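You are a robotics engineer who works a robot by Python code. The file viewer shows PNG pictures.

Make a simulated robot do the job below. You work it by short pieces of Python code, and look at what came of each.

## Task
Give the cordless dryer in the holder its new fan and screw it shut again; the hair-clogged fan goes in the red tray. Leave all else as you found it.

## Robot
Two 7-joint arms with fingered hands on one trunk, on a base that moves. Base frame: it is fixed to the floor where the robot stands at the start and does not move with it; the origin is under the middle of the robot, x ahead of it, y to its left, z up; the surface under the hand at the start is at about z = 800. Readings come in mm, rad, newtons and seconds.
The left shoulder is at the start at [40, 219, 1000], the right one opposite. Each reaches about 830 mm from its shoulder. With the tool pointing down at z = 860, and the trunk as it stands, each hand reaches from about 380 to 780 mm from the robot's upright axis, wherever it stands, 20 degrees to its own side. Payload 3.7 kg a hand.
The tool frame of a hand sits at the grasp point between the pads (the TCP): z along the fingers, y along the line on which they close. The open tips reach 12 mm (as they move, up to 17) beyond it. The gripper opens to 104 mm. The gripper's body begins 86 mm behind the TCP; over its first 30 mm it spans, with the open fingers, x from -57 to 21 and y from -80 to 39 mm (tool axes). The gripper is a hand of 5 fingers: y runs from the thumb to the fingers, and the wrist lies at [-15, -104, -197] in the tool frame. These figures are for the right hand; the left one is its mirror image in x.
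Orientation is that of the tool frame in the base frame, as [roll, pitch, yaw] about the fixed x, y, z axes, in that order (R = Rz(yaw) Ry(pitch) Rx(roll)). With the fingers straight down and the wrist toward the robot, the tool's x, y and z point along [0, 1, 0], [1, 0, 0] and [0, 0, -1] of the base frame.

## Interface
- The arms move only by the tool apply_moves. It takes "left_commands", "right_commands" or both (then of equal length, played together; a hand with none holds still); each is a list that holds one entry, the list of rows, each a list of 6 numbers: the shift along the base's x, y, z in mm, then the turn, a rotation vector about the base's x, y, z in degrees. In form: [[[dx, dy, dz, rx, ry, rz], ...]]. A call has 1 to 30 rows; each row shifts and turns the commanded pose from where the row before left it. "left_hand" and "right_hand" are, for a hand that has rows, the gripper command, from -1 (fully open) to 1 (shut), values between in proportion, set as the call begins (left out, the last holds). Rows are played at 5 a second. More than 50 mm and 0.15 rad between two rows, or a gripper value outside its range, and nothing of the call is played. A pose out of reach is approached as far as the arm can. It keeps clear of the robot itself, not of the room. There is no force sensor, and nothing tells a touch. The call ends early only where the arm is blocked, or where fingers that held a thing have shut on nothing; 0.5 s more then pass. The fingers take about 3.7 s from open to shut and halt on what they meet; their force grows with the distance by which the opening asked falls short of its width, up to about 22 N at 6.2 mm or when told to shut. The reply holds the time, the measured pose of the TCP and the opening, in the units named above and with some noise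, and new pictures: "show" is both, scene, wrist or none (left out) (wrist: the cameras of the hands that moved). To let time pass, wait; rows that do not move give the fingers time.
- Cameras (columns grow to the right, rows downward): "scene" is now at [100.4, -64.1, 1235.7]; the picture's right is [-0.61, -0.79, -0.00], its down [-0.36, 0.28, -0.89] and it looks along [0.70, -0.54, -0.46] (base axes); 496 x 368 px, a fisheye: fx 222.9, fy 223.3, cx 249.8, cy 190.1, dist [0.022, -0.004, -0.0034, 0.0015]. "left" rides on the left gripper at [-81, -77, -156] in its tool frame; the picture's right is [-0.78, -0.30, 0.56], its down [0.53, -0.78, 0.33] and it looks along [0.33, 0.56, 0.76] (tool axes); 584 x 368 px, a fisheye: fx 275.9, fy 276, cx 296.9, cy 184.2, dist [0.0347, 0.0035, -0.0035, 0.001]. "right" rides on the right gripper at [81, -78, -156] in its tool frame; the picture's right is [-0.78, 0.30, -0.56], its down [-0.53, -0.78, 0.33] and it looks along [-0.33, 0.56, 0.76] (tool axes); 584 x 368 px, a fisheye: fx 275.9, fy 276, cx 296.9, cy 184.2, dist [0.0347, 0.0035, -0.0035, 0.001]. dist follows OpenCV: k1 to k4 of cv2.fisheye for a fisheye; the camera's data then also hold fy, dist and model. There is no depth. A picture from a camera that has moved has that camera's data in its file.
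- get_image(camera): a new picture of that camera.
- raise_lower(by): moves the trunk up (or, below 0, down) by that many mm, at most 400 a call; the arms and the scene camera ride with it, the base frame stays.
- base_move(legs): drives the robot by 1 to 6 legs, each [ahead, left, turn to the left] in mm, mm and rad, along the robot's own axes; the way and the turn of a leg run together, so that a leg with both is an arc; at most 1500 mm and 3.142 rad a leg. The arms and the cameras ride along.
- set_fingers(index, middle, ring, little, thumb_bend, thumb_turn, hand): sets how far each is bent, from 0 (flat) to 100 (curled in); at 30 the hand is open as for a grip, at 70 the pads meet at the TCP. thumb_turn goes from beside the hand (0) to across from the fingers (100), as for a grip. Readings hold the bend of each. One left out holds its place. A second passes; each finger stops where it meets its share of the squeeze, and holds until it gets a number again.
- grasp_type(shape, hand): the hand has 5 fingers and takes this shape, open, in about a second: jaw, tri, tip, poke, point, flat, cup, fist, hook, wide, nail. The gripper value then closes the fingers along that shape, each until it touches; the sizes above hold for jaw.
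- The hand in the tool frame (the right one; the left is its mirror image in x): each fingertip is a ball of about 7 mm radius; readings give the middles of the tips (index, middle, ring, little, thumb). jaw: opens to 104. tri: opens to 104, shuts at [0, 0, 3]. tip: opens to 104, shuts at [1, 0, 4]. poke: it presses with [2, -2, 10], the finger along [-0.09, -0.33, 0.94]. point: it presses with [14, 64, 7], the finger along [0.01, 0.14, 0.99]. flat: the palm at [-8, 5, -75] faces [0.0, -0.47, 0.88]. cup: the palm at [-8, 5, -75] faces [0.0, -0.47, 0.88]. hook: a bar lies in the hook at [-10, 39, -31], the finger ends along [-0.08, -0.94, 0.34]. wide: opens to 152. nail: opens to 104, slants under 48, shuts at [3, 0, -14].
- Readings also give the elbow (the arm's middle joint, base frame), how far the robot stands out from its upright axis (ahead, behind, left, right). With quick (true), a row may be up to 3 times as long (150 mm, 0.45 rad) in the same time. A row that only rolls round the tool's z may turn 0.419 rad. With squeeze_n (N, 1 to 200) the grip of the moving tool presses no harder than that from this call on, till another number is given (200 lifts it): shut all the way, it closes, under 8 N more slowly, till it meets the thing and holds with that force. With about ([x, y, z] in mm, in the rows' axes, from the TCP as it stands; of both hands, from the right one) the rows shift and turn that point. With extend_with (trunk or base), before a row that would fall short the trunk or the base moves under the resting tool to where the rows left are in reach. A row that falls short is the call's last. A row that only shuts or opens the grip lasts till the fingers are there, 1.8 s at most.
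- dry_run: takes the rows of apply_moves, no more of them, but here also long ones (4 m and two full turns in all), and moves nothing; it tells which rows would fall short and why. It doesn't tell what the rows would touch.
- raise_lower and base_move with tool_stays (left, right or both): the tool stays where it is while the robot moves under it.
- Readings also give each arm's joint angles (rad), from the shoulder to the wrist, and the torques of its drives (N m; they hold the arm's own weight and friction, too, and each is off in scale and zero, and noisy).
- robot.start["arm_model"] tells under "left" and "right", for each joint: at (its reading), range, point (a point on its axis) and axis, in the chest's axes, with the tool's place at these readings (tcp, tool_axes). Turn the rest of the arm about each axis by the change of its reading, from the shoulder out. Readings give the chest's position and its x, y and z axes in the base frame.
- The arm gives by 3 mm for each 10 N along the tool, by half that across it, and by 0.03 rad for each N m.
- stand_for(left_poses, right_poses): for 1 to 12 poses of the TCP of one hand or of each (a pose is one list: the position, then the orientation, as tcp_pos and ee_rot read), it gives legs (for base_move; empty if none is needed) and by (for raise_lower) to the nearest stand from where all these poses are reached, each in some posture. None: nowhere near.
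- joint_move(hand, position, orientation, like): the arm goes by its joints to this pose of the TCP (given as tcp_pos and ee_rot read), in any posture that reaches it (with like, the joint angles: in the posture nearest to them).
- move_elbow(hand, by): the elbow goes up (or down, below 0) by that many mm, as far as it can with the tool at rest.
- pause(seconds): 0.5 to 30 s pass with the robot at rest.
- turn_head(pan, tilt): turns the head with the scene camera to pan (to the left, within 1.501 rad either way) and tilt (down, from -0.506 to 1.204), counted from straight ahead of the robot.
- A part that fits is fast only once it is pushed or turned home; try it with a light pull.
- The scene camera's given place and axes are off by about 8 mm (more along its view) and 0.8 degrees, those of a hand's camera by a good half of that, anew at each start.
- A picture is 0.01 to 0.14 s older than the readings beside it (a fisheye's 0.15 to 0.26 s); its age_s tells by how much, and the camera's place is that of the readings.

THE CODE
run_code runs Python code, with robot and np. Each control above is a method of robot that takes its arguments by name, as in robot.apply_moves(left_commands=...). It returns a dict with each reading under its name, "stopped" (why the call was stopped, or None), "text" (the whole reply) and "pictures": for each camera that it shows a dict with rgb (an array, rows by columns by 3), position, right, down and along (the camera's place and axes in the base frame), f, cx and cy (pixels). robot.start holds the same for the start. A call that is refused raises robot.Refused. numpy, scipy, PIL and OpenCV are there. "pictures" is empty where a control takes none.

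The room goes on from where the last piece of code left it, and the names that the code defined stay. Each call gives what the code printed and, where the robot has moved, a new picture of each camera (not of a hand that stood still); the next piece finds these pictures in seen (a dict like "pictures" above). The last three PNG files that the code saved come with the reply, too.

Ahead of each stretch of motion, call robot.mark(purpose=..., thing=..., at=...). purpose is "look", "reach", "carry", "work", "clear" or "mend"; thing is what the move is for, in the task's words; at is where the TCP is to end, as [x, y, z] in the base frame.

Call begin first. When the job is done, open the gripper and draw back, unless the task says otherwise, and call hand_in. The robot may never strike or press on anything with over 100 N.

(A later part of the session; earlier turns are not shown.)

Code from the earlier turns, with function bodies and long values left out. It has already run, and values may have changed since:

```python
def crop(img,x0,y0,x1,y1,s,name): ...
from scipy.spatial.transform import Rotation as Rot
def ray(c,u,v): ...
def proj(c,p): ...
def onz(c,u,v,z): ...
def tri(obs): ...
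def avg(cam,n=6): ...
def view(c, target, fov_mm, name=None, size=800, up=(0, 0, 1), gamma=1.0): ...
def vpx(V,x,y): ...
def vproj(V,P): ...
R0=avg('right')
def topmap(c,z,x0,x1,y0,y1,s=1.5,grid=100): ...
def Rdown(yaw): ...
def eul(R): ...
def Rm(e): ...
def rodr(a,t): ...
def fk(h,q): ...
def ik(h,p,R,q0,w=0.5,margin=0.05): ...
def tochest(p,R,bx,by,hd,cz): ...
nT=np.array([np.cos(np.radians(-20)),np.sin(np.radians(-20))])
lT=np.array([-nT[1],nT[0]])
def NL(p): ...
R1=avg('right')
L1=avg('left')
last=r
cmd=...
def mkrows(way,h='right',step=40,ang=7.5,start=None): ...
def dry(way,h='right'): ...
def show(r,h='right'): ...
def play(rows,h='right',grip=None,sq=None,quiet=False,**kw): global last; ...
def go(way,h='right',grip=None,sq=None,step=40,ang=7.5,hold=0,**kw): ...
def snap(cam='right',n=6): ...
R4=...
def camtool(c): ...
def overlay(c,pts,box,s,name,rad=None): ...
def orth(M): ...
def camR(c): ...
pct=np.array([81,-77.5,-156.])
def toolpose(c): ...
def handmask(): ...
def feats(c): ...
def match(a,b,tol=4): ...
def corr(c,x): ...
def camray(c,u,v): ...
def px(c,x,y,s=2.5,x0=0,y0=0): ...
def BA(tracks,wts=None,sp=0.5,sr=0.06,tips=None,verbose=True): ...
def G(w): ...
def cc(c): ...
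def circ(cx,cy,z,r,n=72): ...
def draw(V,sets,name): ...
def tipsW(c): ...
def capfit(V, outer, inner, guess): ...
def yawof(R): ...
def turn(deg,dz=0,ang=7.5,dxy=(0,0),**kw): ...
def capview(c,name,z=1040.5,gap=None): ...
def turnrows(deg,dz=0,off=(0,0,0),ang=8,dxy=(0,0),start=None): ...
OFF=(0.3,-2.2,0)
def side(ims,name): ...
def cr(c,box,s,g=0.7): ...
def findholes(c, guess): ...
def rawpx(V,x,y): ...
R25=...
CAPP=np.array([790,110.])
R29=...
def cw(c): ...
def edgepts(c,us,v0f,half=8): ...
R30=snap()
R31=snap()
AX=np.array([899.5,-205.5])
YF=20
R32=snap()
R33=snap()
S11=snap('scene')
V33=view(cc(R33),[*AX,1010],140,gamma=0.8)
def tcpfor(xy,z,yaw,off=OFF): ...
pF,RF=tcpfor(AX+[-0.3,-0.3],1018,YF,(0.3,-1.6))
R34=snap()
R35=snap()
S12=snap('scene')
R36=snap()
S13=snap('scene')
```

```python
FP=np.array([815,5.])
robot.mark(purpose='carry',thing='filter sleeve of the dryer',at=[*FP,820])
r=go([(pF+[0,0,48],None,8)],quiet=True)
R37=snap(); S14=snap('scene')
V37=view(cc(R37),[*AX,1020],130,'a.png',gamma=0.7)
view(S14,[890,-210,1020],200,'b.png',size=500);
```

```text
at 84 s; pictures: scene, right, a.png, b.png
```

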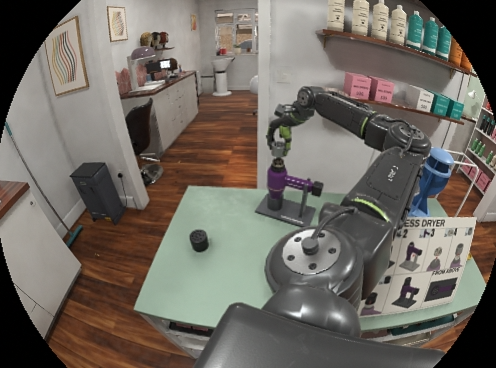

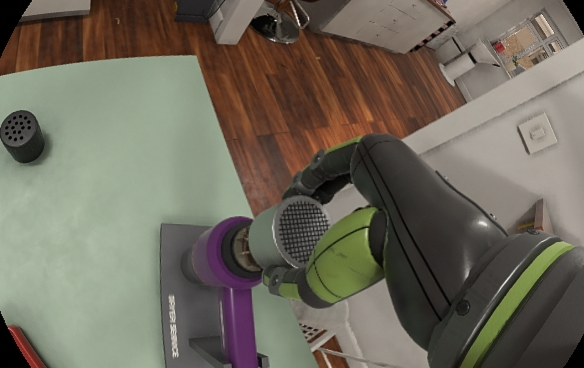

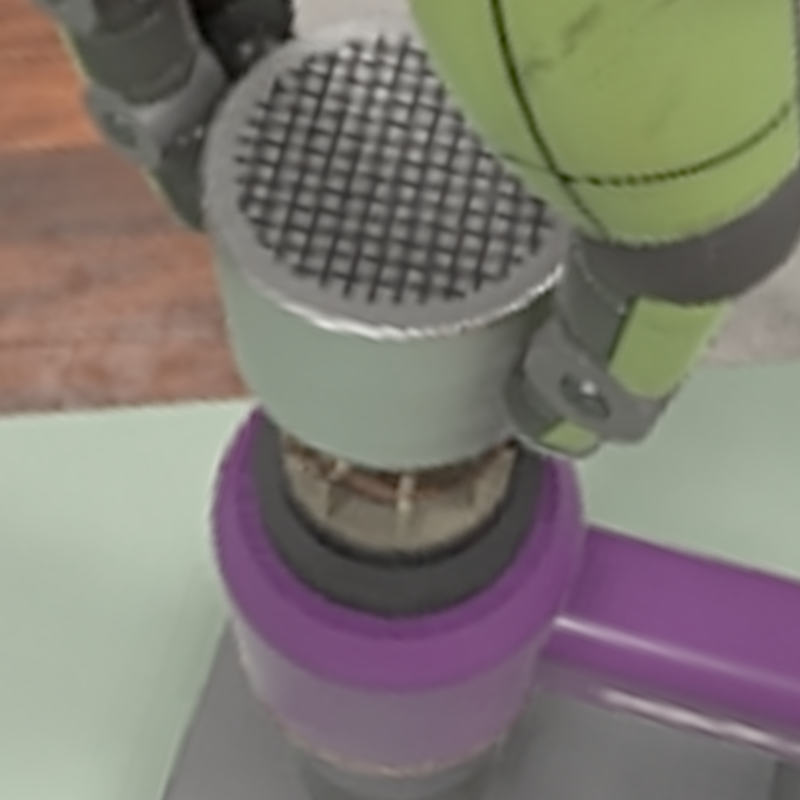

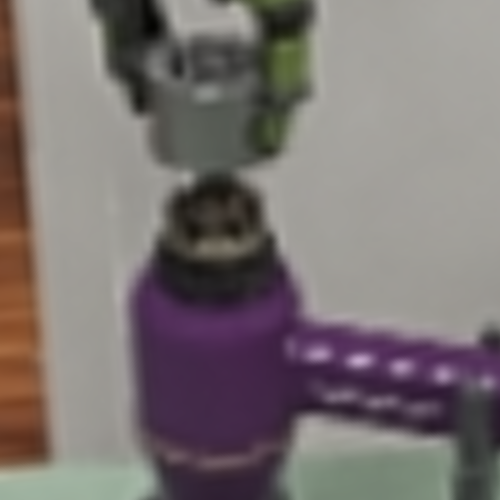

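```python
r=go([([862,-105,1062],None,30)],quiet=True); R38=snap()
r=go([([825,-15,990],None),([*FP,870],None),([*FP,830],None,20),([*FP,819],None,4)])
R39=snap()
V38=view(cc(R38),[*AX,1015],100,'a.png',gamma=0.7)
side([cr(c,(200,170,350,310),3.5) for c in [R38,R39]],'b.png')
print(toolpose(R35)[0],toolpose(R39)[0])
```

```text
t 87.6 stop None p [811.8, 6.7, 821.2] dp [-3.2  1.7  2.2] yaw 20.1 dR [0.18 0.35 0.07] w 40.3
   q [0.953, 1.681, -1.649, 1.881, 0.524, -0.593, 1.466] tau [4.5, 8.32, 5.62, 0.57, -0.64, 0.16, 0.03] elb [607.0, -241.9, 1209.9] cz 1200.0
   bend [55.0, 54.0, 100.0, 100.0, 53.0, 100.0] tips [[9.1, 27.6, 3.9], [-8.7, 28.5, 3.9], [-25.4, -4.6, -66.4], [-37.2, -6.2, -70.0], [0.0, -31.2, 3.4]]
[ 898.16796099 -203.677236   1019.703175  ] [813.98823266   7.55837271 822.00973922]
at 88 s; pictures: scene, right, a.png, b.png
```

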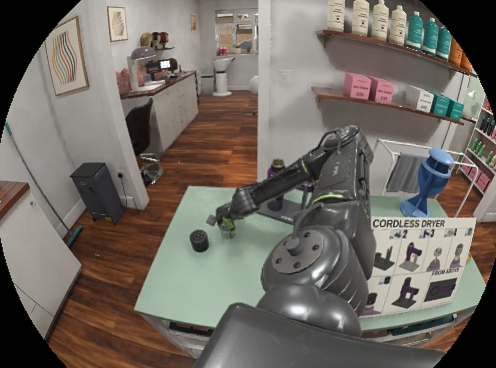

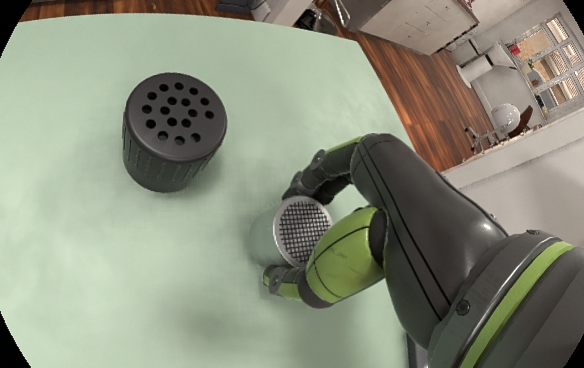

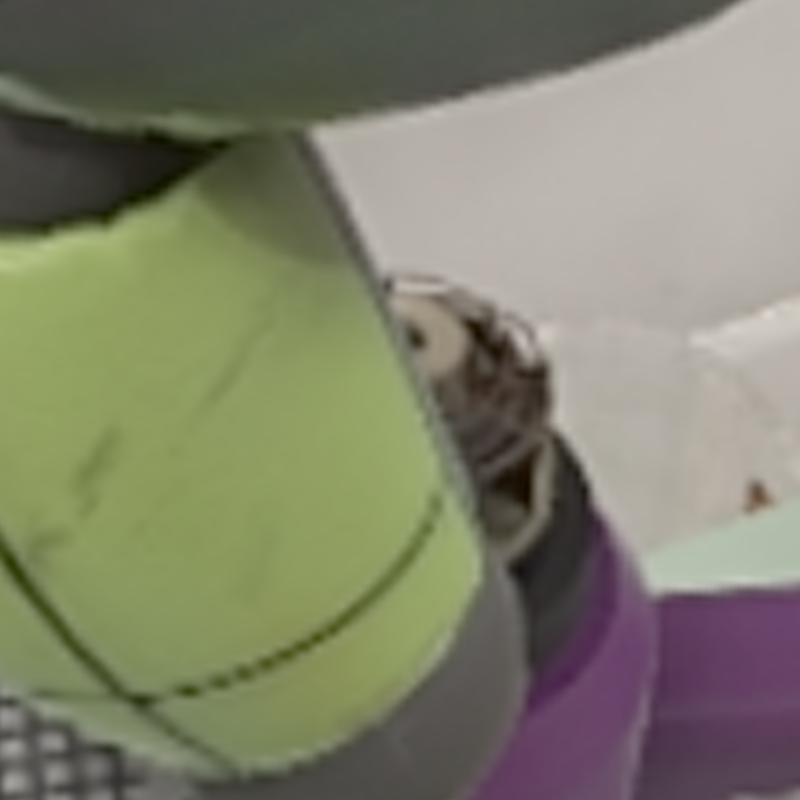

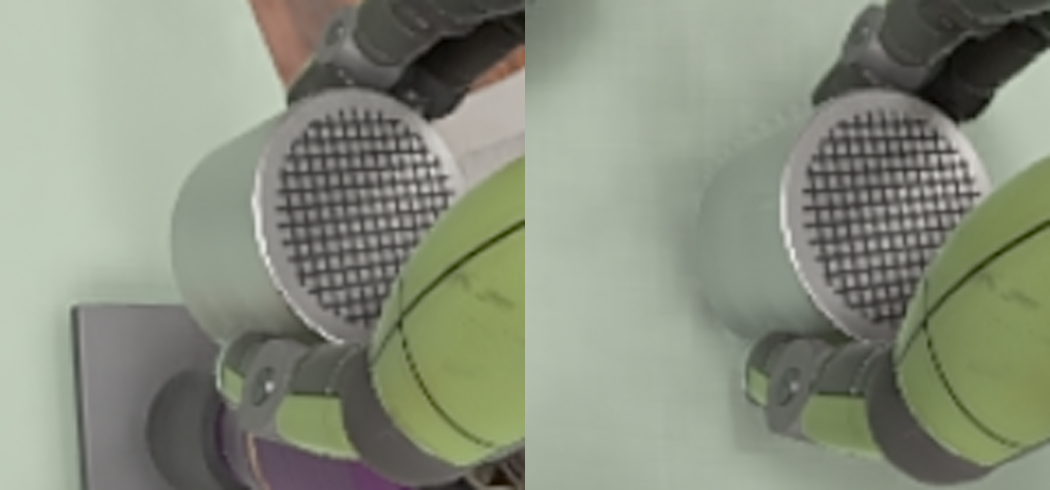

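```python
r=go([([*FP,817.5],None,4)],quiet=True)
robot.mark(purpose='clear',thing='filter sleeve of the dryer',at=[*FP,870])
r=play([[0.]*6],grip=G(66))
R40=snap()
robot.mark(purpose='reach',thing='hair-clogged fan',at=[*AX,1016])
r=go([([*FP,870],None,25),([825,-15,990],None),([862,-105,1060],None),(pF+[0,0,42],None,30)])
R41=snap(); S15=snap('scene')
side([cr(c,(200,170,350,310),3.5) for c in [R39,R40]],'b.png')
V41=view(cc(R41),[*AX,1012],80,'a.png',gamma=0.7)
view(S15,[890,-210,1020],160,'c.png',size=500);
```

```text
t 89.3 stop None p [811.7, 4.7, 820.3] dp [-3.3 -0.3  2.8] yaw 20.1 dR [0.07 0.31 0.07] w 69.4
   q [0.951, 1.681, -1.651, 1.881, 0.52, -0.592, 1.47] tau [4.62, 8.52, 5.85, 1.04, -0.53, 0.07, -0.03] elb [606.5, -242.2, 1207.7] cz 1200.0
   bend [44.0, 44.0, 96.0, 97.0, 43.0, 99.0] tips [[8.5, 40.1, 3.2], [-8.4, 40.5, 3.7], [-24.8, -5.9, -56.7], [-36.7, -7.8, -61.3], [0.3, -41.4, 3.4]]
t 92.6 stop None p [900.2, -206.7, 1063.6] dp [-0.6 -1.2  3.6] yaw 20.1 dR [0.07 0.31 0.07] w 69.4
   q [1.239, 2.063, -1.258, 1.401, 1.794, -0.972, -0.119] tau [-0.38, 5.47, 7.3, -0.38, -0.13, 0.59, -0.02] elb [514.0, -310.5, 1247.2] cz 1198.3
   bend [44.0, 44.0, 95.0, 96.0, 43.0, 99.0] tips [[8.5, 40.1, 3.2], [-8.4, 40.5, 3.7], [-25.6, -6.9, -55.9], [-37.6, -8.0, -62.2], [0.3, -41.4, 3.4]]
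at 93 s; pictures: scene, right, b.png, a.png, c.png
```

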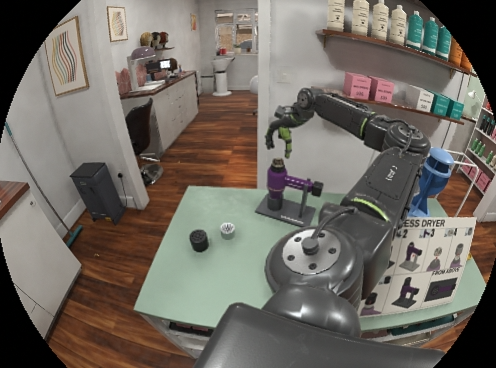

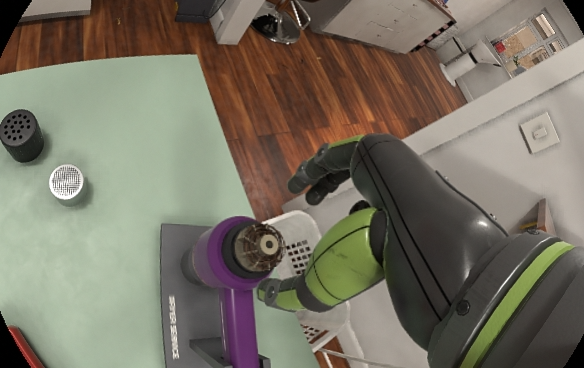

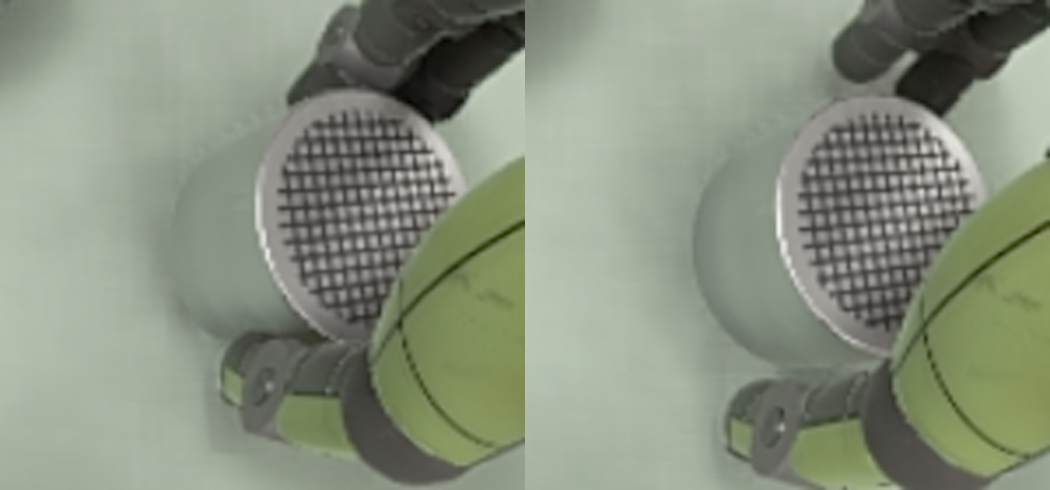

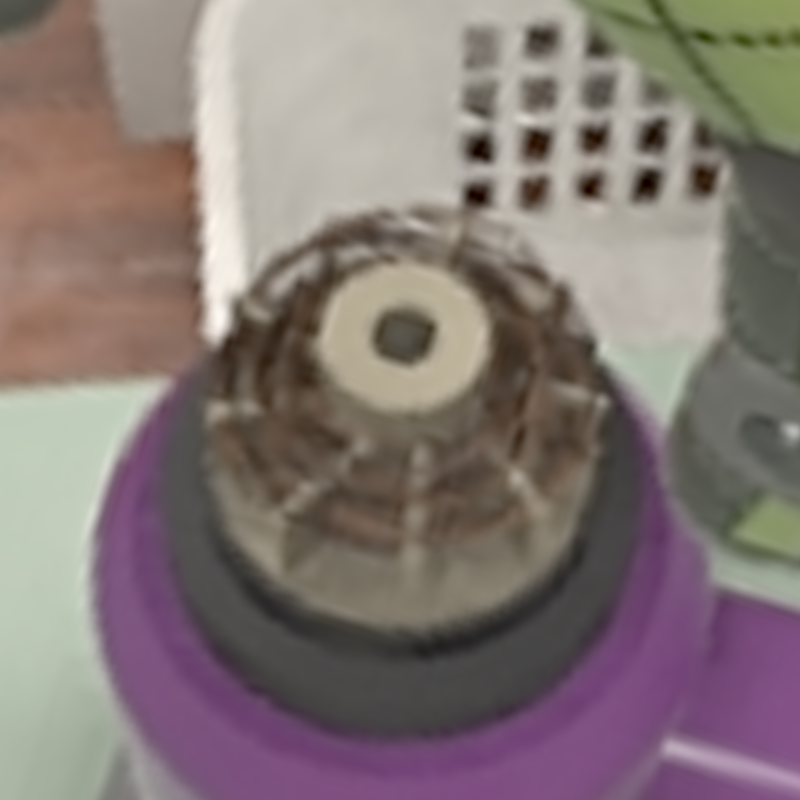

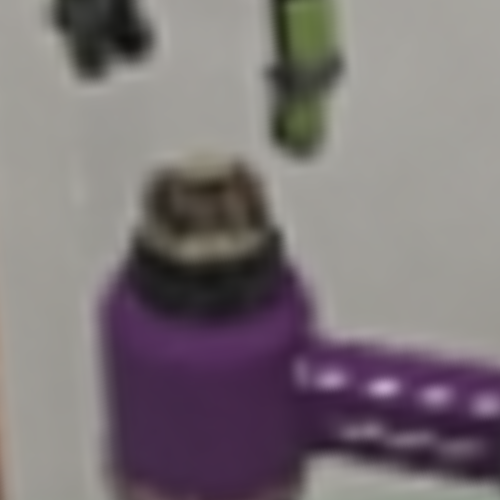

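```python
pN=pF+[-0.2,-0.3,-4]
robot.mark(purpose='reach',thing='hair-clogged fan',at=list(pN))
r=go([(pN+[0,0,20],RF,15),(pN,RF,10)],grip=G(54),quiet=True)
R42=snap()
r=play([[0.]*6]*3,grip=1,sq=15)
R43=snap(); S16=snap('scene')
robot.mark(purpose='work',thing='hair-clogged fan (pull off its shaft)',at=list(pN+[0,0,35]))
r=play([[0,0,2.5,0,0,0]]*3)
R44=snap(); S17=snap('scene')
side([cr(c,(190,170,340,310),3.5) for c in [R42,R43,R44]],'b.png')
side([view(s,[890,-210,980],260,size=500)['im'] for s in [S15,S16,S17]],'a.png')
```

```text
t 95.8 stop None p [899.7, -206.4, 1016.9] dp [-0.9 -0.6  2.9] yaw 20.1 dR [-0.09  0.07  0.12] w 30.1
   q [1.265, 2.058, -1.415, 1.428, 1.801, -0.834, -0.12] tau [0.13, 5.75, 6.88, -0.03, 0.05, 0.55, 0.07] elb [518.1, -309.3, 1244.0] cz 1198.3
   bend [58.0, 59.0, 100.0, 100.0, 57.0, 100.0] tips [[9.7, 21.9, 4.1], [-9.1, 22.3, 4.3], [-24.4, -6.9, -62.5], [-36.0, -7.0, -68.1], [-0.5, -25.0, 3.1]]
t 96.8 stop None p [898.2, -206.0, 1024.3] dp [-2.4 -0.2  2.8] yaw 20.1 dR [-0.1   0.12  0.12] w 30.1
   q [1.26, 2.058, -1.391, 1.421, 1.801, -0.859, -0.122] tau [-0.65, 5.4, 7.56, -0.59, 0.01, 0.72, -0.07] elb [513.5, -309.1, 1242.2] cz 1198.3
   bend [58.0, 59.0, 100.0, 100.0, 57.0, 100.0] tips [[8.2, 22.4, 3.6], [-8.6, 20.8, 3.9], [-25.2, -4.5, -66.3], [-36.4, -5.7, -71.1], [0.8, -24.9, 2.9]]
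at 97 s; pictures: scene, right, b.png, a.png
```

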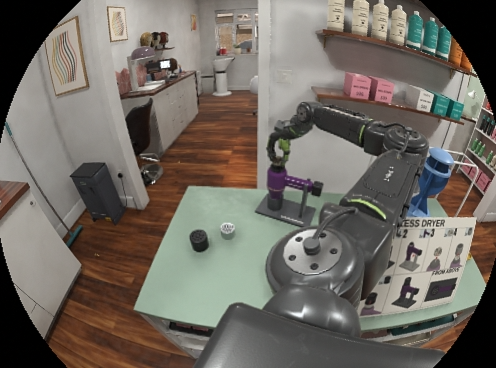

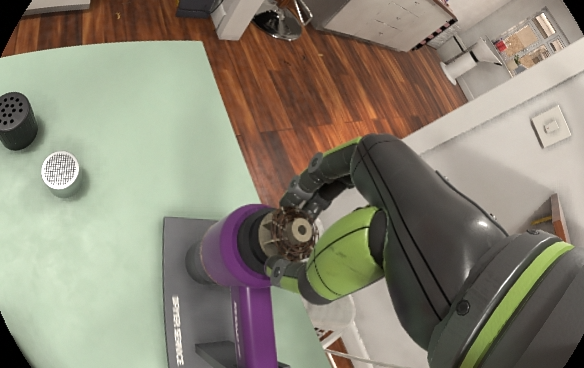

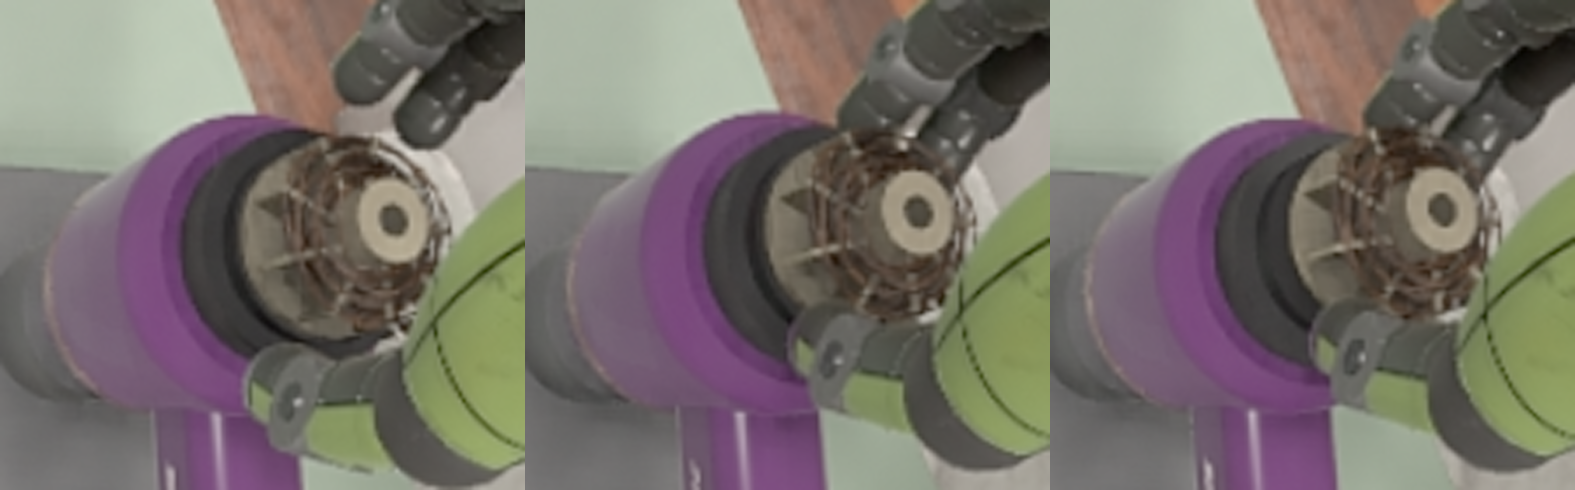

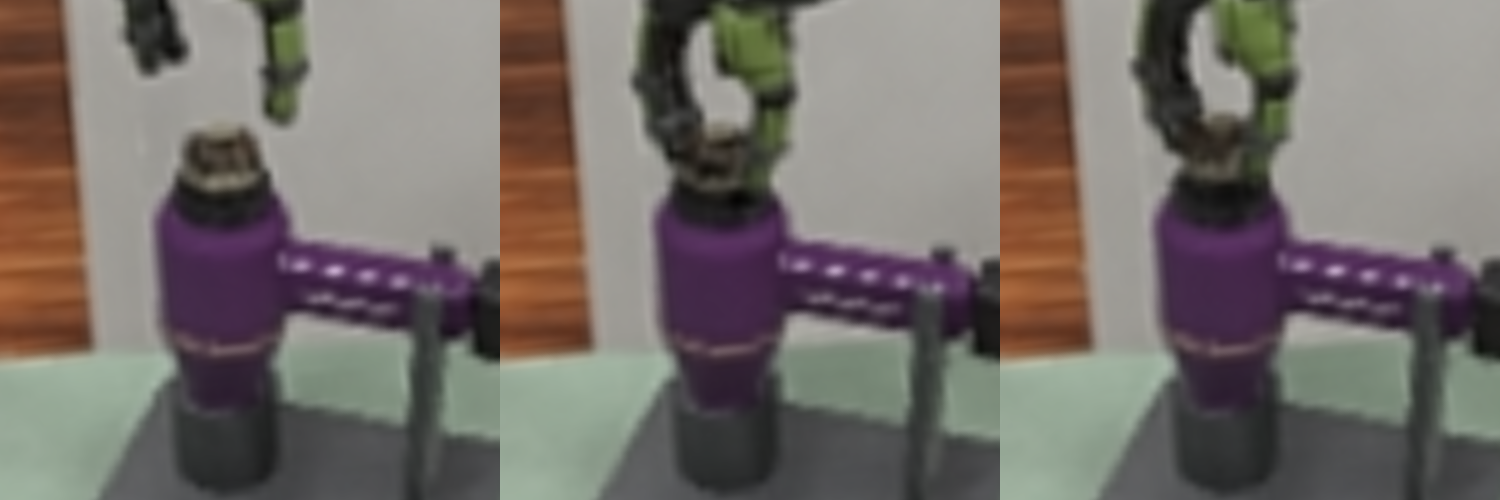

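```python
r=go([(pN+[0,0,18],None,4)],quiet=True); R45=snap(); S18=snap('scene')
r=go([(pN+[0,0,55],None,10)]); R46=snap(); S19=snap('scene')
side([cr(c,(190,170,340,310),3.5) for c in [R44,R45,R46]],'b.png')
side([view(s,[890,-210,1010],160,size=500)['im'] for s in [S17,S18,S19]],'a.png')
V46=view(cc(R46),[*AX,1012],80,'c.png',gamma=0.6)
```

```text
t 98.9 stop None p [897.9, -205.6, 1070.3] dp [-2.7  0.2  1.3] yaw 20.1 dR [0.   0.16 0.07] w 30.2
   q [1.225, 2.063, -1.227, 1.398, 1.791, -0.993, -0.112] tau [-0.56, 5.76, 7.39, 0.18, -0.08, 0.63, 0.04] elb [517.5, -310.6, 1250.6] cz 1198.3
   bend [58.0, 59.0, 100.0, 100.0, 56.0, 100.0] tips [[8.2, 22.4, 3.6], [-8.6, 20.8, 3.9], [-25.2, -4.5, -66.3], [-36.4, -5.7, -71.1], [0.8, -24.9, 2.9]]
at 99 s; pictures: scene, right, b.png, a.png, c.png
```

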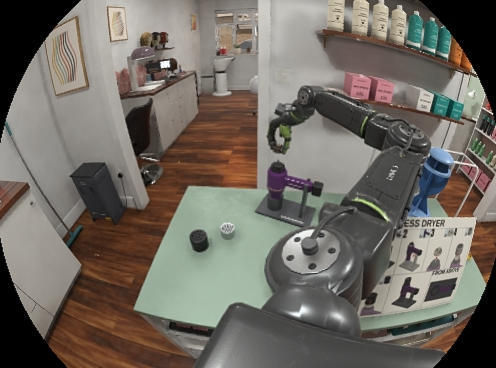

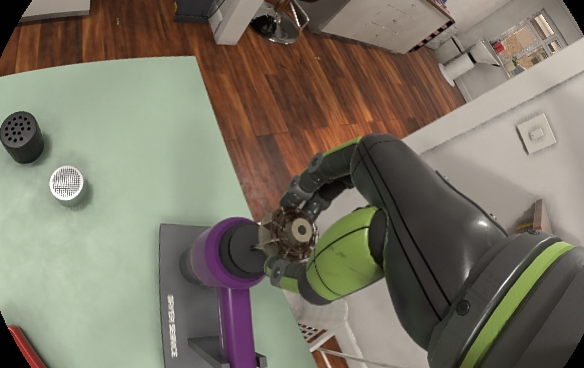

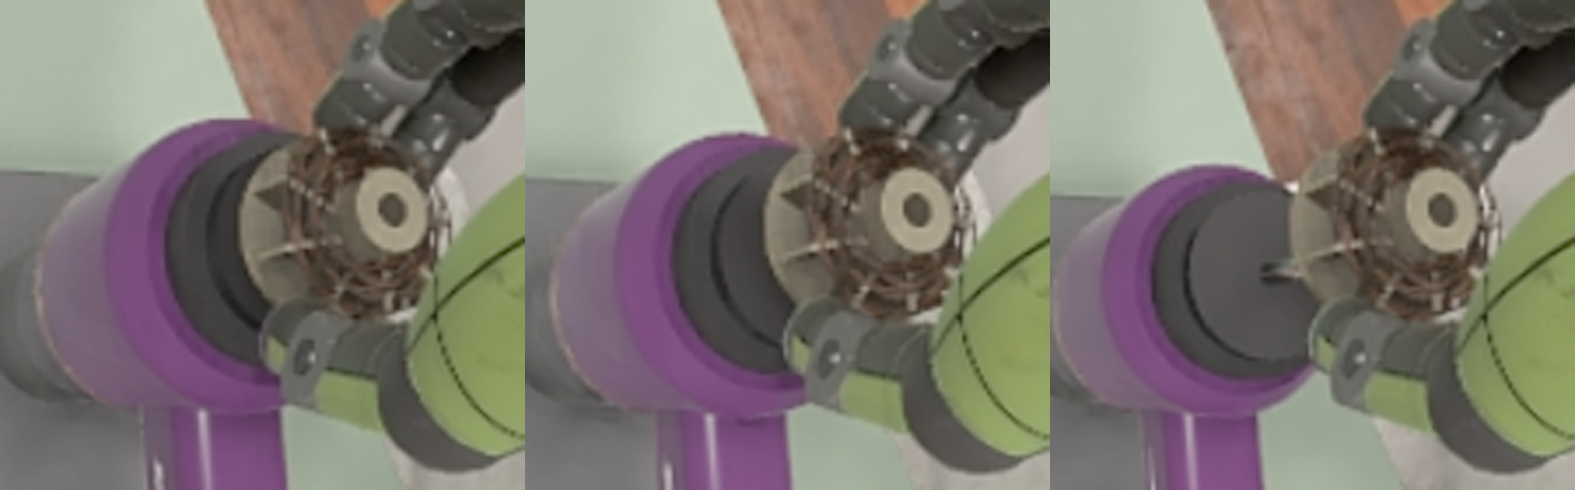

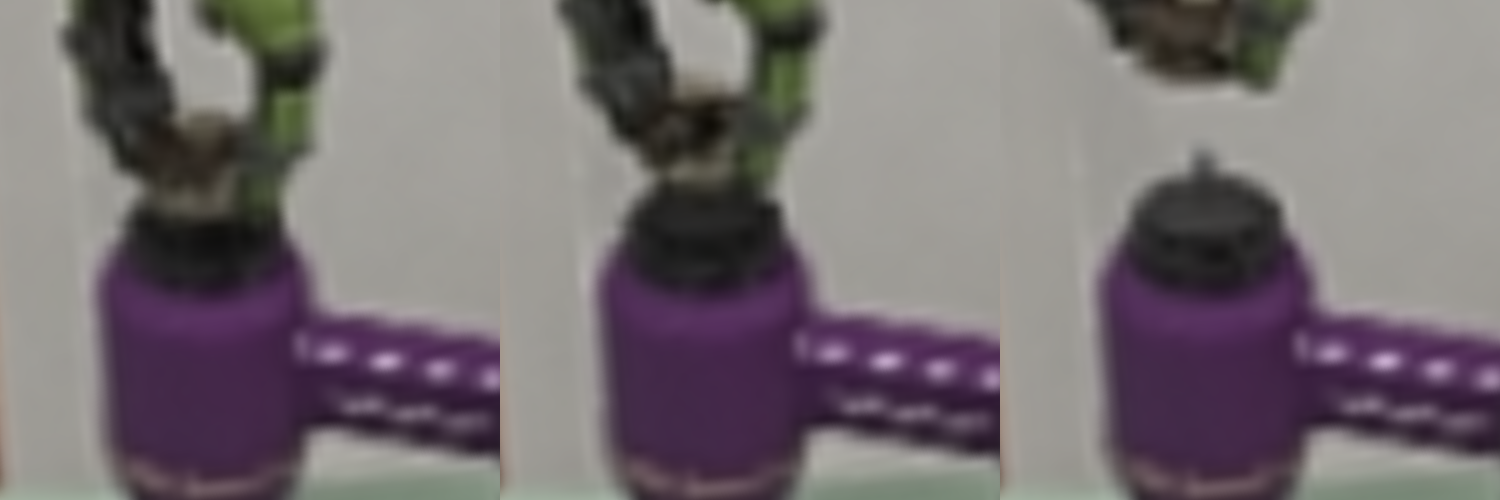

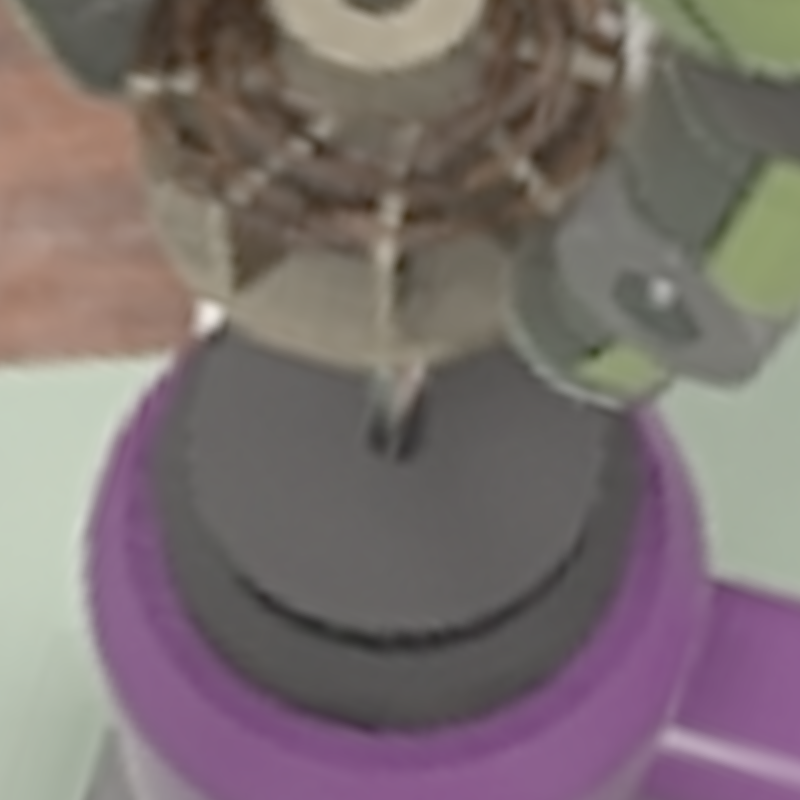

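```python
def chestT(r): return np.array(r['chest position']),orth(np.array(r['chest axes']).T)
card=np.array([[393,-246,815],[530,-296,1080],[388,-668,1085],[250,-620,815]],float)
cs=np.array([(1-a)*((1-b)*card[0]+b*card[1])+a*((1-b)*card[3]+b*card[2]) for a in np.linspace(0,1,30) for b in np.linspace(0,1,25)])
def segd(a,b,P_):
    t=np.clip((P_-a)@(b-a)/((b-a)@(b-a)),0,1); return np.linalg.norm(a+t[:,None]*(b-a)-P_,axis=1).min()
def sim(way,T=None,q=None,start=None,every=3):
    c,Rc=T if T is not None else chestT(last); q=np.array(last['right_joint angles']) if q is None else q
    rows,_=mkrows(way,start=start); p,R=cmd['right'] if start is None else start
    for i,w in enumerate(rows):
        p=p+w[:3]; R=Rot.from_rotvec(w[3:],degrees=True).as_matrix()@R
        q,e=ik('right',Rc.T@(p-c),Rc.T@R,q); pts=[c+Rc@x for x in fk('right',q)[2]]
        if i%every==0 or i==len(rows)-1: print(np.round(p),round(e,1),np.round(q,2),'elb',np.round(pts[3]),'clear',[round(segd(a,b,cs)) for a,b in [(pts[1],pts[3]),(pts[3],pts[5]),(pts[5],p),(pts[5],p+R@pct)]])
    return q
print([np.round(onz(cw(R1),*px(R1,x,y,3.5,0,60)[1:],828)) for x,y in [(477,250),(618,373),(525,482),(375,353)]])
print([np.round(onz(L1,x/2,y/2,828)) for x,y in [(884,454),(1000,396),(1045,483),(924,546)]])
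print(tri([px(cw(R1),682,346,3.5,0,60),(cw(R0),229,105),px(L1,1109,354,2)]), tri([px(cw(R4),1157,261),(cw(R0),386,304.5)]))
for y in [20,-10,-60,-110]:
    print(y); sim([([760,-150,1040],Rdown(20+(y-20)*.3)),([600,-130,920],Rdown(y)),([575,-130,822],None)],every=4)
```

```text
[array([631., -99., 828.]), array([ 611., -260.,  828.]), array([ 488., -246.,  828.]), array([506., -87., 828.])]
[array([624., -98., 828.]), array([ 606., -260.,  828.]), array([ 488., -249.,  828.]), array([501., -87., 828.])]
(array([ 534.51258173, -299.31723524, 1066.03698408]), [array([0.2, 1. ]), array([ 0.7, -1.2]), array([-0.5,  0.6])]) (array([ 382.33162684, -687.01843833, 1063.8101798 ]), [array([ 0.1, -0.3]), array([-0.6,  0.1])])
20
[ 865. -192. 1062.] 0.0 [ 1.24  2.16 -1.29  1.58  1.76 -0.92 -0.01] elb [ 490. -321. 1256.] clear [177, 176, 303, 304]
[ 733. -147. 1020.] 0.0 [ 1.26  2.48 -1.46  2.19  1.51 -0.75  0.35] elb [ 391. -340. 1274.] clear [224, 166, 195, 202]
[ 627. -133.  940.] 7.5 [ 0.56  2.51 -1.79  2.46 -0.71 -0.29  2.58] elb [ 444. -263. 1404.] clear [293, 119, 118, 119]
[ 575. -130.  822.] 0.0 [ 1.24  2.38 -2.49  2.4  -0.46 -0.54  1.84] elb [ 413. -342. 1254.] clear [196, 90, 103, 103]
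-10
[ 865. -192. 1062.] 0.0 [ 1.22  2.16 -1.28  1.6   1.73 -0.91  0.05] elb [ 489. -320. 1259.] clear [180, 179, 302, 305]
[ 733. -147. 1020.] 0.0 [ 1.24  2.47 -1.43  2.25  1.29 -0.83  0.75] elb [ 396. -338. 1278.] clear [226, 171, 201, 209]
[ 627. -133.  940.] 35.3 [ 0.96  2.52 -1.77  2.46  0.67 -0.56  1.54] elb [ 399. -316. 1337.] clear [264, 136, 139, 141]
[ 575. -130.  822.] 14.2 [ 1.12  2.05 -2.52  2.46 -0.36 -1.08  2.43] elb [ 512. -313. 1243.] clear [163, 91, 139, 141]
-60
[ 865. -192. 1062.] 0.0 [ 1.2   2.17 -1.28  1.63  1.68 -0.9   0.16] elb [ 488. -320. 1263.] clear [184, 183, 301, 304]
[ 740. -148. 1025.] 0.0 [ 1.19  2.4  -1.36  2.3   1.12 -1.05  1.22] elb [ 421. -334. 1283.] clear [220, 182, 220, 234]
[ 660. -138.  965.] 24.1 [ 2.14  2.37 -1.94  2.46  0.74 -1.95  1.48] elb [ 440. -317. 1077.] clear [66, 62, 209, 235]
[ 592. -130.  887.] 37.6 [ 1.95  2.14 -2.41  2.46  0.7  -1.96  2.36] elb [ 493. -316. 1125.] clear [53, 49, 200, 260]
[ 575. -130.  822.] 12.4 [ 1.47  1.77 -2.52  2.46  0.54 -1.62  2.95] elb [ 580. -271. 1188.] clear [121, 108, 200, 239]
-110
[ 877. -197. 1064.] 0.0 [ 1.19  2.14 -1.26  1.57  1.69 -0.92  0.14] elb [ 497. -316. 1262.] clear [181, 181, 311, 314]
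[ 783. -159. 1045.] 0.0 [ 1.12  2.32 -1.27  2.12  1.22 -1.05  1.15] elb [ 447. -326. 1292.] clear [218, 196, 251, 263]
[ 723. -145. 1012.] 0.0 [ 1.08  2.25 -1.29  2.36  1.06 -1.42  1.86] elb [ 470. -319. 1291.] clear [212, 191, 234, 265]
[ 674. -139.  975.] 0.0 [ 1.04  2.09 -1.34  2.43  1.15 -1.73  2.49] elb [ 517. -304. 1273.] clear [188, 178, 228, 280]
[ 625. -133.  938.] 8.1 [ 1.45  1.99 -1.75  2.4   1.3  -1.96  2.95] elb [ 531. -306. 1208.] clear [128, 123, 209, 282]
[ 583. -130.  855.] 34.7 [ 1.99  2.23 -2.38  2.33  1.02 -1.96  2.95] elb [ 469. -321. 1110.] clear [57, 46, 202, 242]
[ 575. -130.  822.] 31.3 [ 2.09  2.3  -2.52  2.3   0.91 -1.96  2.95] elb [ 454. -316. 1085.] clear [58, 47, 205, 239]
at 99 s; pictures: none, as the robot has not moved
```

```python
def leg(to,hd_deg,frm=None):
    bx,by,h=frm if frm is not None else last['robot x, y, heading']; th=np.radians(hd_deg)-h
    v=rodr([0,0,1],h+th/2).T@np.array([to[0]-bx,to[1]-by,0])/np.sinc(th/2/np.pi); return [float(v[0]),float(v[1]),float(th)]
def resync(r):
    global last; last=r
    for h in ['right','left']: cmd[h]=[np.array(r[h+'_tcp_pos']),Rm(r[h+'_ee_rot'])]
STAND=last['robot x, y, heading']; print(STAND)
robot.mark(purpose='carry',thing='hair-clogged fan',at=[562,-160,820])
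r=go([([850,-190,1066],None,25)],quiet=True); R47=snap()
r=go([([740,-130,1020],Rdown(10))])
r=robot.base_move(legs=[leg(105*nT+130*lT,-20)],tool_stays='right'); print(r['stopped'],r['robot x, y, heading']); show(r); resync(r)
V47=view(cc(R47),[*AX,1012],80,'c.png',gamma=0.6)
```

```text
[177.3, 76.3, 0.888]
t 101.3 stop None p [738.1, -128.7, 1025.0] dp [-1.9  1.3  5. ] yaw 9.9 dR [ 0.25 -0.11 -0.08] w 30.4
   q [1.185, 2.438, -1.389, 2.264, 1.304, -0.803, 0.775] tau [-3.58, 4.29, 6.4, -1.06, -0.37, 0.46, -0.07] elb [409.4, -336.5, 1286.5] cz 1199.0
   bend [58.0, 59.0, 100.0, 100.0, 56.0, 100.0] tips [[8.2, 22.4, 3.6], [-8.6, 20.8, 3.9], [-25.2, -4.5, -66.3], [-36.4, -5.7, -71.1], [0.8, -24.9, 2.9]]
None [145.1, 88.3, -0.323]
t 111.5 stop None p [744.1, -115.7, 1023.6] dp [ 4.1 14.3  3.6] yaw 11.6 dR [0.12 0.29 1.64] w 29.4
   q [1.386, 0.204, -1.136, 1.154, 1.023, -1.237, 0.342] tau [18.2, 0.37, 6.1, 3.35, -0.34, 0.72, 0.03] elb [389.5, -277.5, 1148.8] cz 1199.2
   bend [59.0, 59.0, 100.0, 100.0, 57.0, 100.0] tips [[8.2, 22.4, 3.6], [-7.9, 21.0, 3.9], [-25.2, -4.5, -66.3], [-36.4, -5.7, -71.1], [0.4, -25.5, 2.5]]
at 111 s; pictures: scene, right, left, c.png
```

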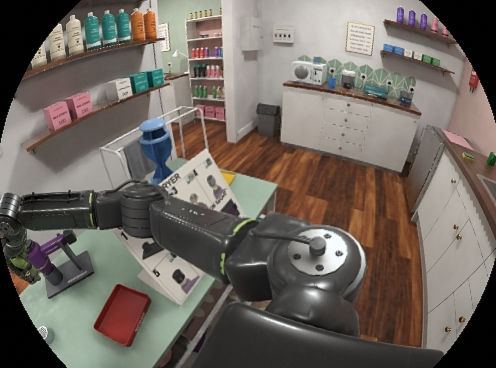

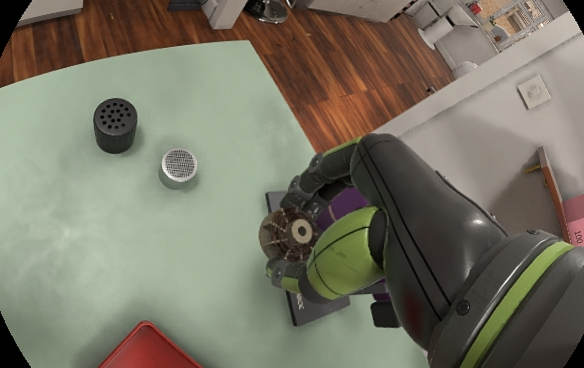

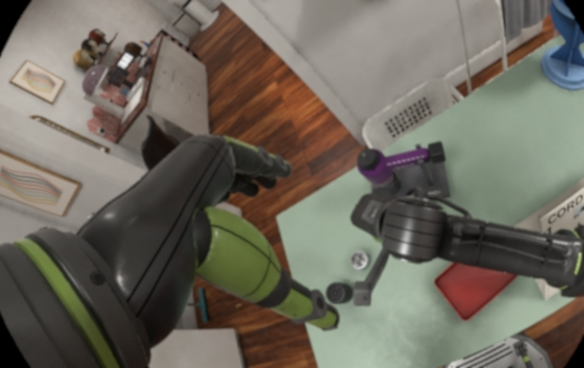

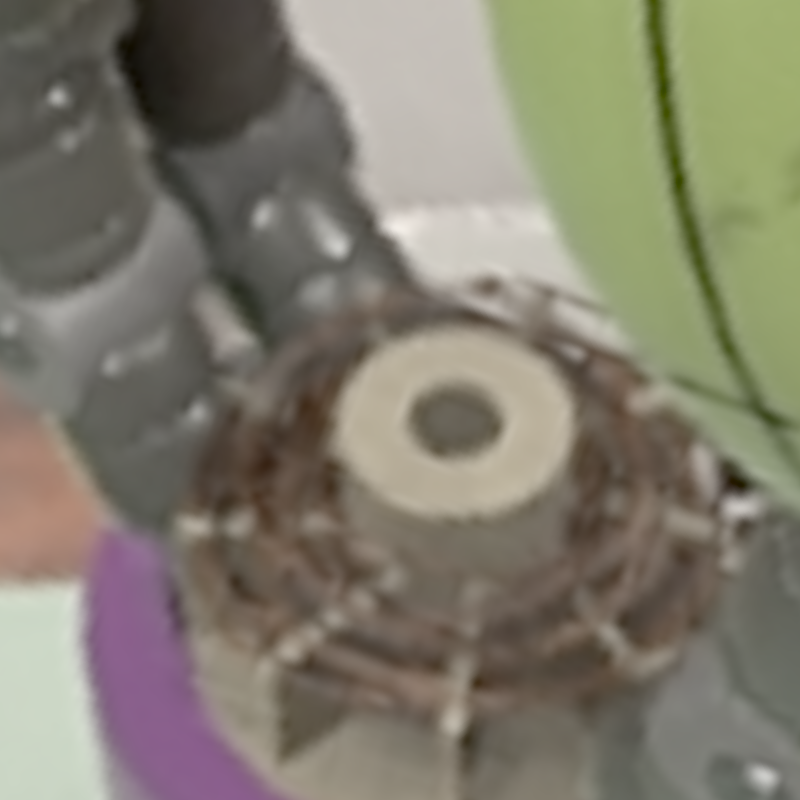

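```python
card=np.array([[393,-246,805],[534,-299,1068],[382,-687,1068],[245,-640,805]],float)
cs=np.array([(1-a)*((1-b)*card[0]+b*card[1])+a*((1-b)*card[3]+b*card[2]) for a in np.linspace(0,1,30) for b in np.linspace(0,1,25)])
for y in [10,-20,-45]:
    print(y); way=[([600,-125,930],Rdown(y)),([560,-135,870],None),([560,-135,822],None)]; sim(way,every=2)
dry(way);
```

```text
10
[ 715. -118. 1005.] 0.0 [ 1.32  0.29 -1.15  1.33  0.99 -1.25  0.43] elb [ 374. -302. 1131.] clear [160, 125, 207, 215]
[ 658. -121.  967.] 0.0 [ 1.21  0.44 -1.17  1.63  0.9  -1.26  0.58] elb [ 337. -338. 1102.] clear [164, 119, 167, 175]
[ 600. -125.  930.] 0.0 [ 1.09  0.58 -1.2   1.87  0.8  -1.26  0.71] elb [ 296. -364. 1078.] clear [177, 130, 148, 157]
[ 560. -135.  870.] 0.0 [ 0.94  0.68 -1.25  1.96  0.66 -1.16  0.76] elb [ 255. -378. 1052.] clear [193, 126, 126, 139]
[ 560. -135.  822.] 0.0 [ 0.86  0.66 -1.29  1.88  0.57 -1.06  0.76] elb [ 247. -370. 1033.] clear [193, 109, 118, 123]
-20
[ 715. -118. 1005.] 0.0 [ 1.32  0.28 -1.16  1.35  0.92 -1.29  0.56] elb [ 376. -299. 1131.] clear [159, 128, 211, 221]
[ 658. -121.  967.] 0.0 [ 1.21  0.39 -1.2   1.66  0.72 -1.44  0.94] elb [ 348. -323. 1100.] clear [159, 130, 187, 202]
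[ 600. -125.  930.] 0.0 [ 1.09  0.45 -1.24  1.88  0.56 -1.61  1.25] elb [ 324. -333. 1070.] clear [160, 143, 180, 208]
[ 560. -135.  870.] 0.0 [ 0.96  0.55 -1.31  1.97  0.43 -1.54  1.32] elb [ 285. -350. 1042.] clear [173, 145, 156, 189]
[ 560. -135.  822.] 0.0 [ 0.89  0.54 -1.36  1.89  0.34 -1.43  1.35] elb [ 275. -344. 1024.] clear [174, 132, 154, 175]
-45
[ 726. -117. 1012.] 0.0 [ 1.35  0.25 -1.16  1.29  0.92 -1.28  0.55] elb [ 382. -291. 1138.] clear [160, 131, 221, 231]
[ 690. -119.  988.] 0.0 [ 1.28  0.3  -1.19  1.5   0.75 -1.43  0.92] elb [ 369. -303. 1118.] clear [157, 130, 207, 223]
[ 654. -122.  965.] 0.0 [ 1.21  0.32 -1.22  1.65  0.62 -1.62  1.22] elb [ 360. -306. 1098.] clear [153, 136, 203, 227]
[ 618. -124.  942.] 0.0 [ 1.14  0.31 -1.24  1.74  0.52 -1.81  1.49] elb [ 354. -301. 1077.] clear [150, 140, 200, 238]
[ 580. -130.  900.] 0.0 [ 1.04  0.35 -1.29  1.83  0.44 -1.88  1.65] elb [ 333. -307. 1049.] clear [151, 141, 183, 235]
[ 560. -135.  846.] 0.0 [ 0.94  0.4  -1.36  1.84  0.36 -1.79  1.71] elb [ 310. -313. 1026.] clear [156, 138, 173, 219]
[ 560. -135.  822.] 0.0 [ 0.91  0.4  -1.38  1.8   0.32 -1.74  1.72] elb [ 305. -311. 1018.] clear [157, 133, 175, 213]
4 every row is in reach
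right fingertips at the last pose, as now bent (base frame): [[580.0, -144.0, 818.0], [567.0, -155.0, 818.0], [537.0, -149.0, 888.0], [528.0, -157.0, 893.0], [540.0, -117.0, 819.0]]
at 111 s; pictures: scene
```

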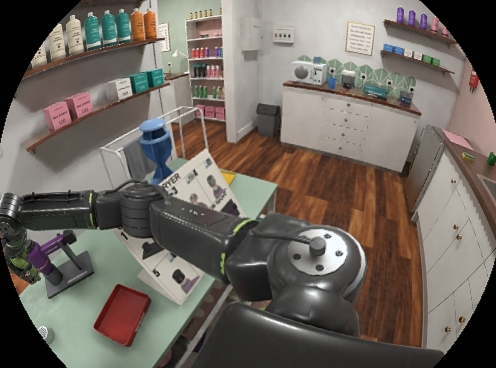

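```python
TP=np.array([560,-145.])
robot.mark(purpose='carry',thing='hair-clogged fan',at=[*TP,818])
r=robot.turn_head(pan=-0.35,tilt=0.85); last=r
r=go([([600,-132,930],Rdown(-20)),([*TP,870],None),([*TP,830],None,20),([*TP,818],None,5)])
R48=snap(); S20=snap('scene')
side([cr(c,(190,170,340,310),3.5) for c in [R46,R48]],'b.png')
view(S20,[*TP,830],300,'a.png',size=600);
```

```text
t 115.9 stop None p [557.8, -144.7, 818.7] dp [-2.2  0.3  0.7] yaw -20.1 dR [ 0.19  0.03 -0.1 ] w 29.7
   q [0.895, 0.56, -1.377, 1.887, 0.351, -1.407, 1.353] tau [12.57, 1.37, 6.0, 3.52, -0.9, 0.26, -0.05] elb [270.4, -349.6, 1026.3] cz 1200.8
   bend [59.0, 60.0, 100.0, 100.0, 57.0, 100.0] tips [[8.2, 22.4, 3.6], [-8.6, 21.2, 3.9], [-25.2, -4.5, -66.3], [-36.4, -5.7, -71.1], [0.6, -25.1, 2.8]]
at 116 s; pictures: scene, right, b.png, a.png
```

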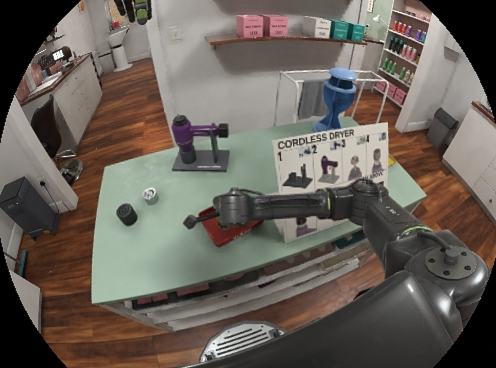

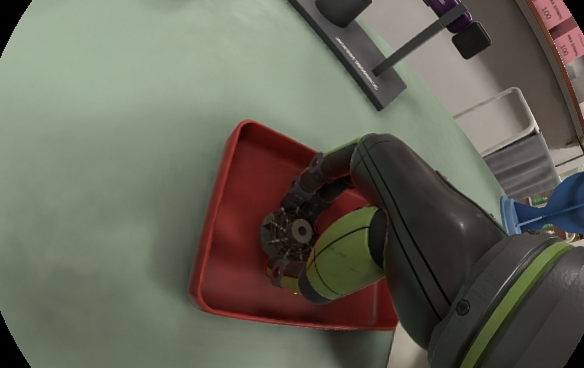

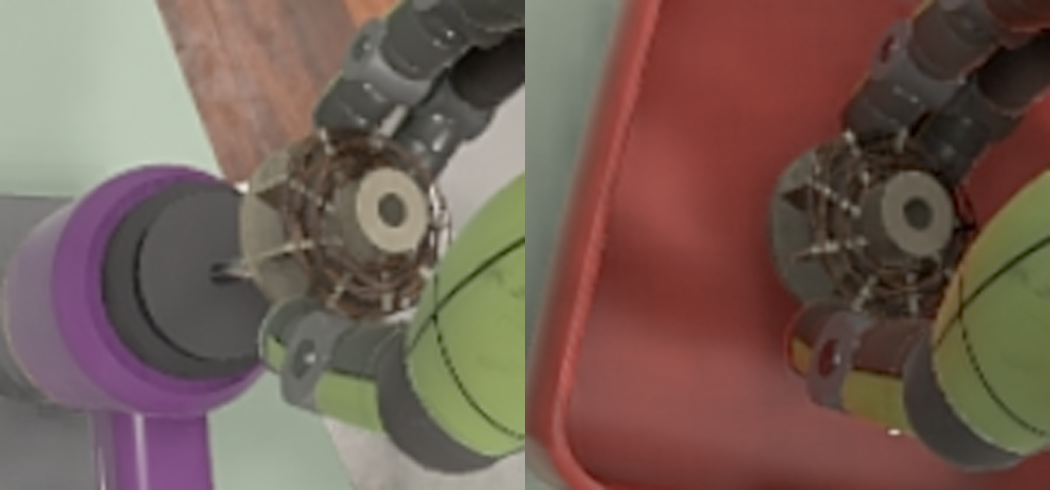

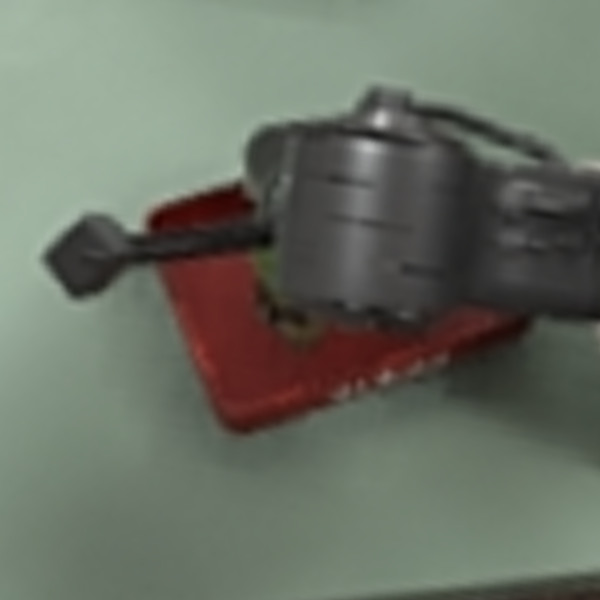

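```python
def W(n,l,z): return np.r_[n*nT+l*lT,z]
way=[([*TP,870],None,25),(W(610,55,1060),Rdown(-10)),(W(625,30,1130),Rdown(-5)),(W(640,-100,1135),Rdown(0))]
sim(way); d=dry(way)
robot.mark(purpose='clear',thing='hair-clogged fan',at=[*TP,870])
r=play([[0.]*6],grip=G(54))
if d['text'].startswith('every'):
    r=go(way[:1],quiet=True); R49=snap()
    robot.mark(purpose='reach',thing='new fan',at=[390,-850,818])
    r=go(way[1:])
    view(cc(R49),[*TP,815],200,'a.png',size=600,gamma=0.7)
```

```text
[ 560. -145.  835.] 0.0 [ 0.92  0.57 -1.36  1.92  0.38 -1.43  1.34] elb [ 274. -353. 1036.] clear [178, 133, 145, 169]
[ 566. -147.  908.] 0.0 [ 1.04  0.59 -1.28  2.    0.54 -1.54  1.27] elb [ 289. -363. 1067.] clear [178, 150, 146, 185]
[ 586. -155. 1022.] 0.0 [ 1.26  0.58 -1.13  1.98  0.82 -1.64  1.08] elb [ 313. -369. 1124.] clear [184, 176, 148, 221]
[ 598. -186. 1130.] 0.0 [ 1.45  0.59 -0.98  1.83  1.08 -1.68  0.81] elb [ 319. -376. 1179.] clear [205, 205, 144, 283]
[ 575. -281. 1134.] 0.0 [ 1.39  0.82 -0.88  1.8   1.21 -1.59  0.52] elb [ 256. -418. 1174.] clear [240, 228, 79, 246]
[ 567. -313. 1135.] 0.0 [ 1.38  0.89 -0.85  1.76  1.26 -1.56  0.41] elb [ 237. -427. 1174.] clear [253, 233, 76, 237]
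7 every row is in reach
right fingertips at the last pose, as now bent (base frame): [[587.0, -304.0, 1131.0], [586.0, -322.0, 1131.0], [561.0, -338.0, 1201.0], [559.0, -350.0, 1206.0], [540.0, -312.0, 1132.0]]
t 117.4 stop None p [558.2, -144.9, 818.8] dp [-1.8  0.1  0.8] yaw -20.1 dR [ 0.19  0.03 -0.1 ] w 55.3
   q [0.897, 0.56, -1.377, 1.885, 0.351, -1.405, 1.353] tau [12.65, 1.44, 5.44, 3.48, -0.84, 0.19, -0.05] elb [270.4, -349.6, 1026.3] cz 1200.8
   bend [49.0, 49.0, 96.0, 97.0, 48.0, 100.0] tips [[9.2, 34.1, 4.0], [-9.3, 33.6, 3.5], [-24.9, -6.2, -56.0], [-37.4, -8.3, -63.4], [0.5, -36.0, 2.6]]
t 121.7 stop None p [566.9, -311.0, 1136.0] dp [-0.3  1.9  1. ] yaw 0.1 dR [-0.11 -0.21  0.13] w 55.3
   q [1.395, 0.878, -0.862, 1.756, 1.255, -1.567, 0.419] tau [13.93, 2.08, 5.95, 1.28, -0.44, 0.59, 0.06] elb [236.7, -427.6, 1176.6] cz 1198.6
   bend [49.0, 49.0, 95.0, 96.0, 48.0, 100.0] tips [[9.2, 34.1, 4.0], [-9.3, 33.6, 3.5], [-25.1, -6.8, -54.4], [-36.2, -7.8, -62.8], [0.5, -36.0, 2.6]]
at 122 s; pictures: scene, right, a.png
```

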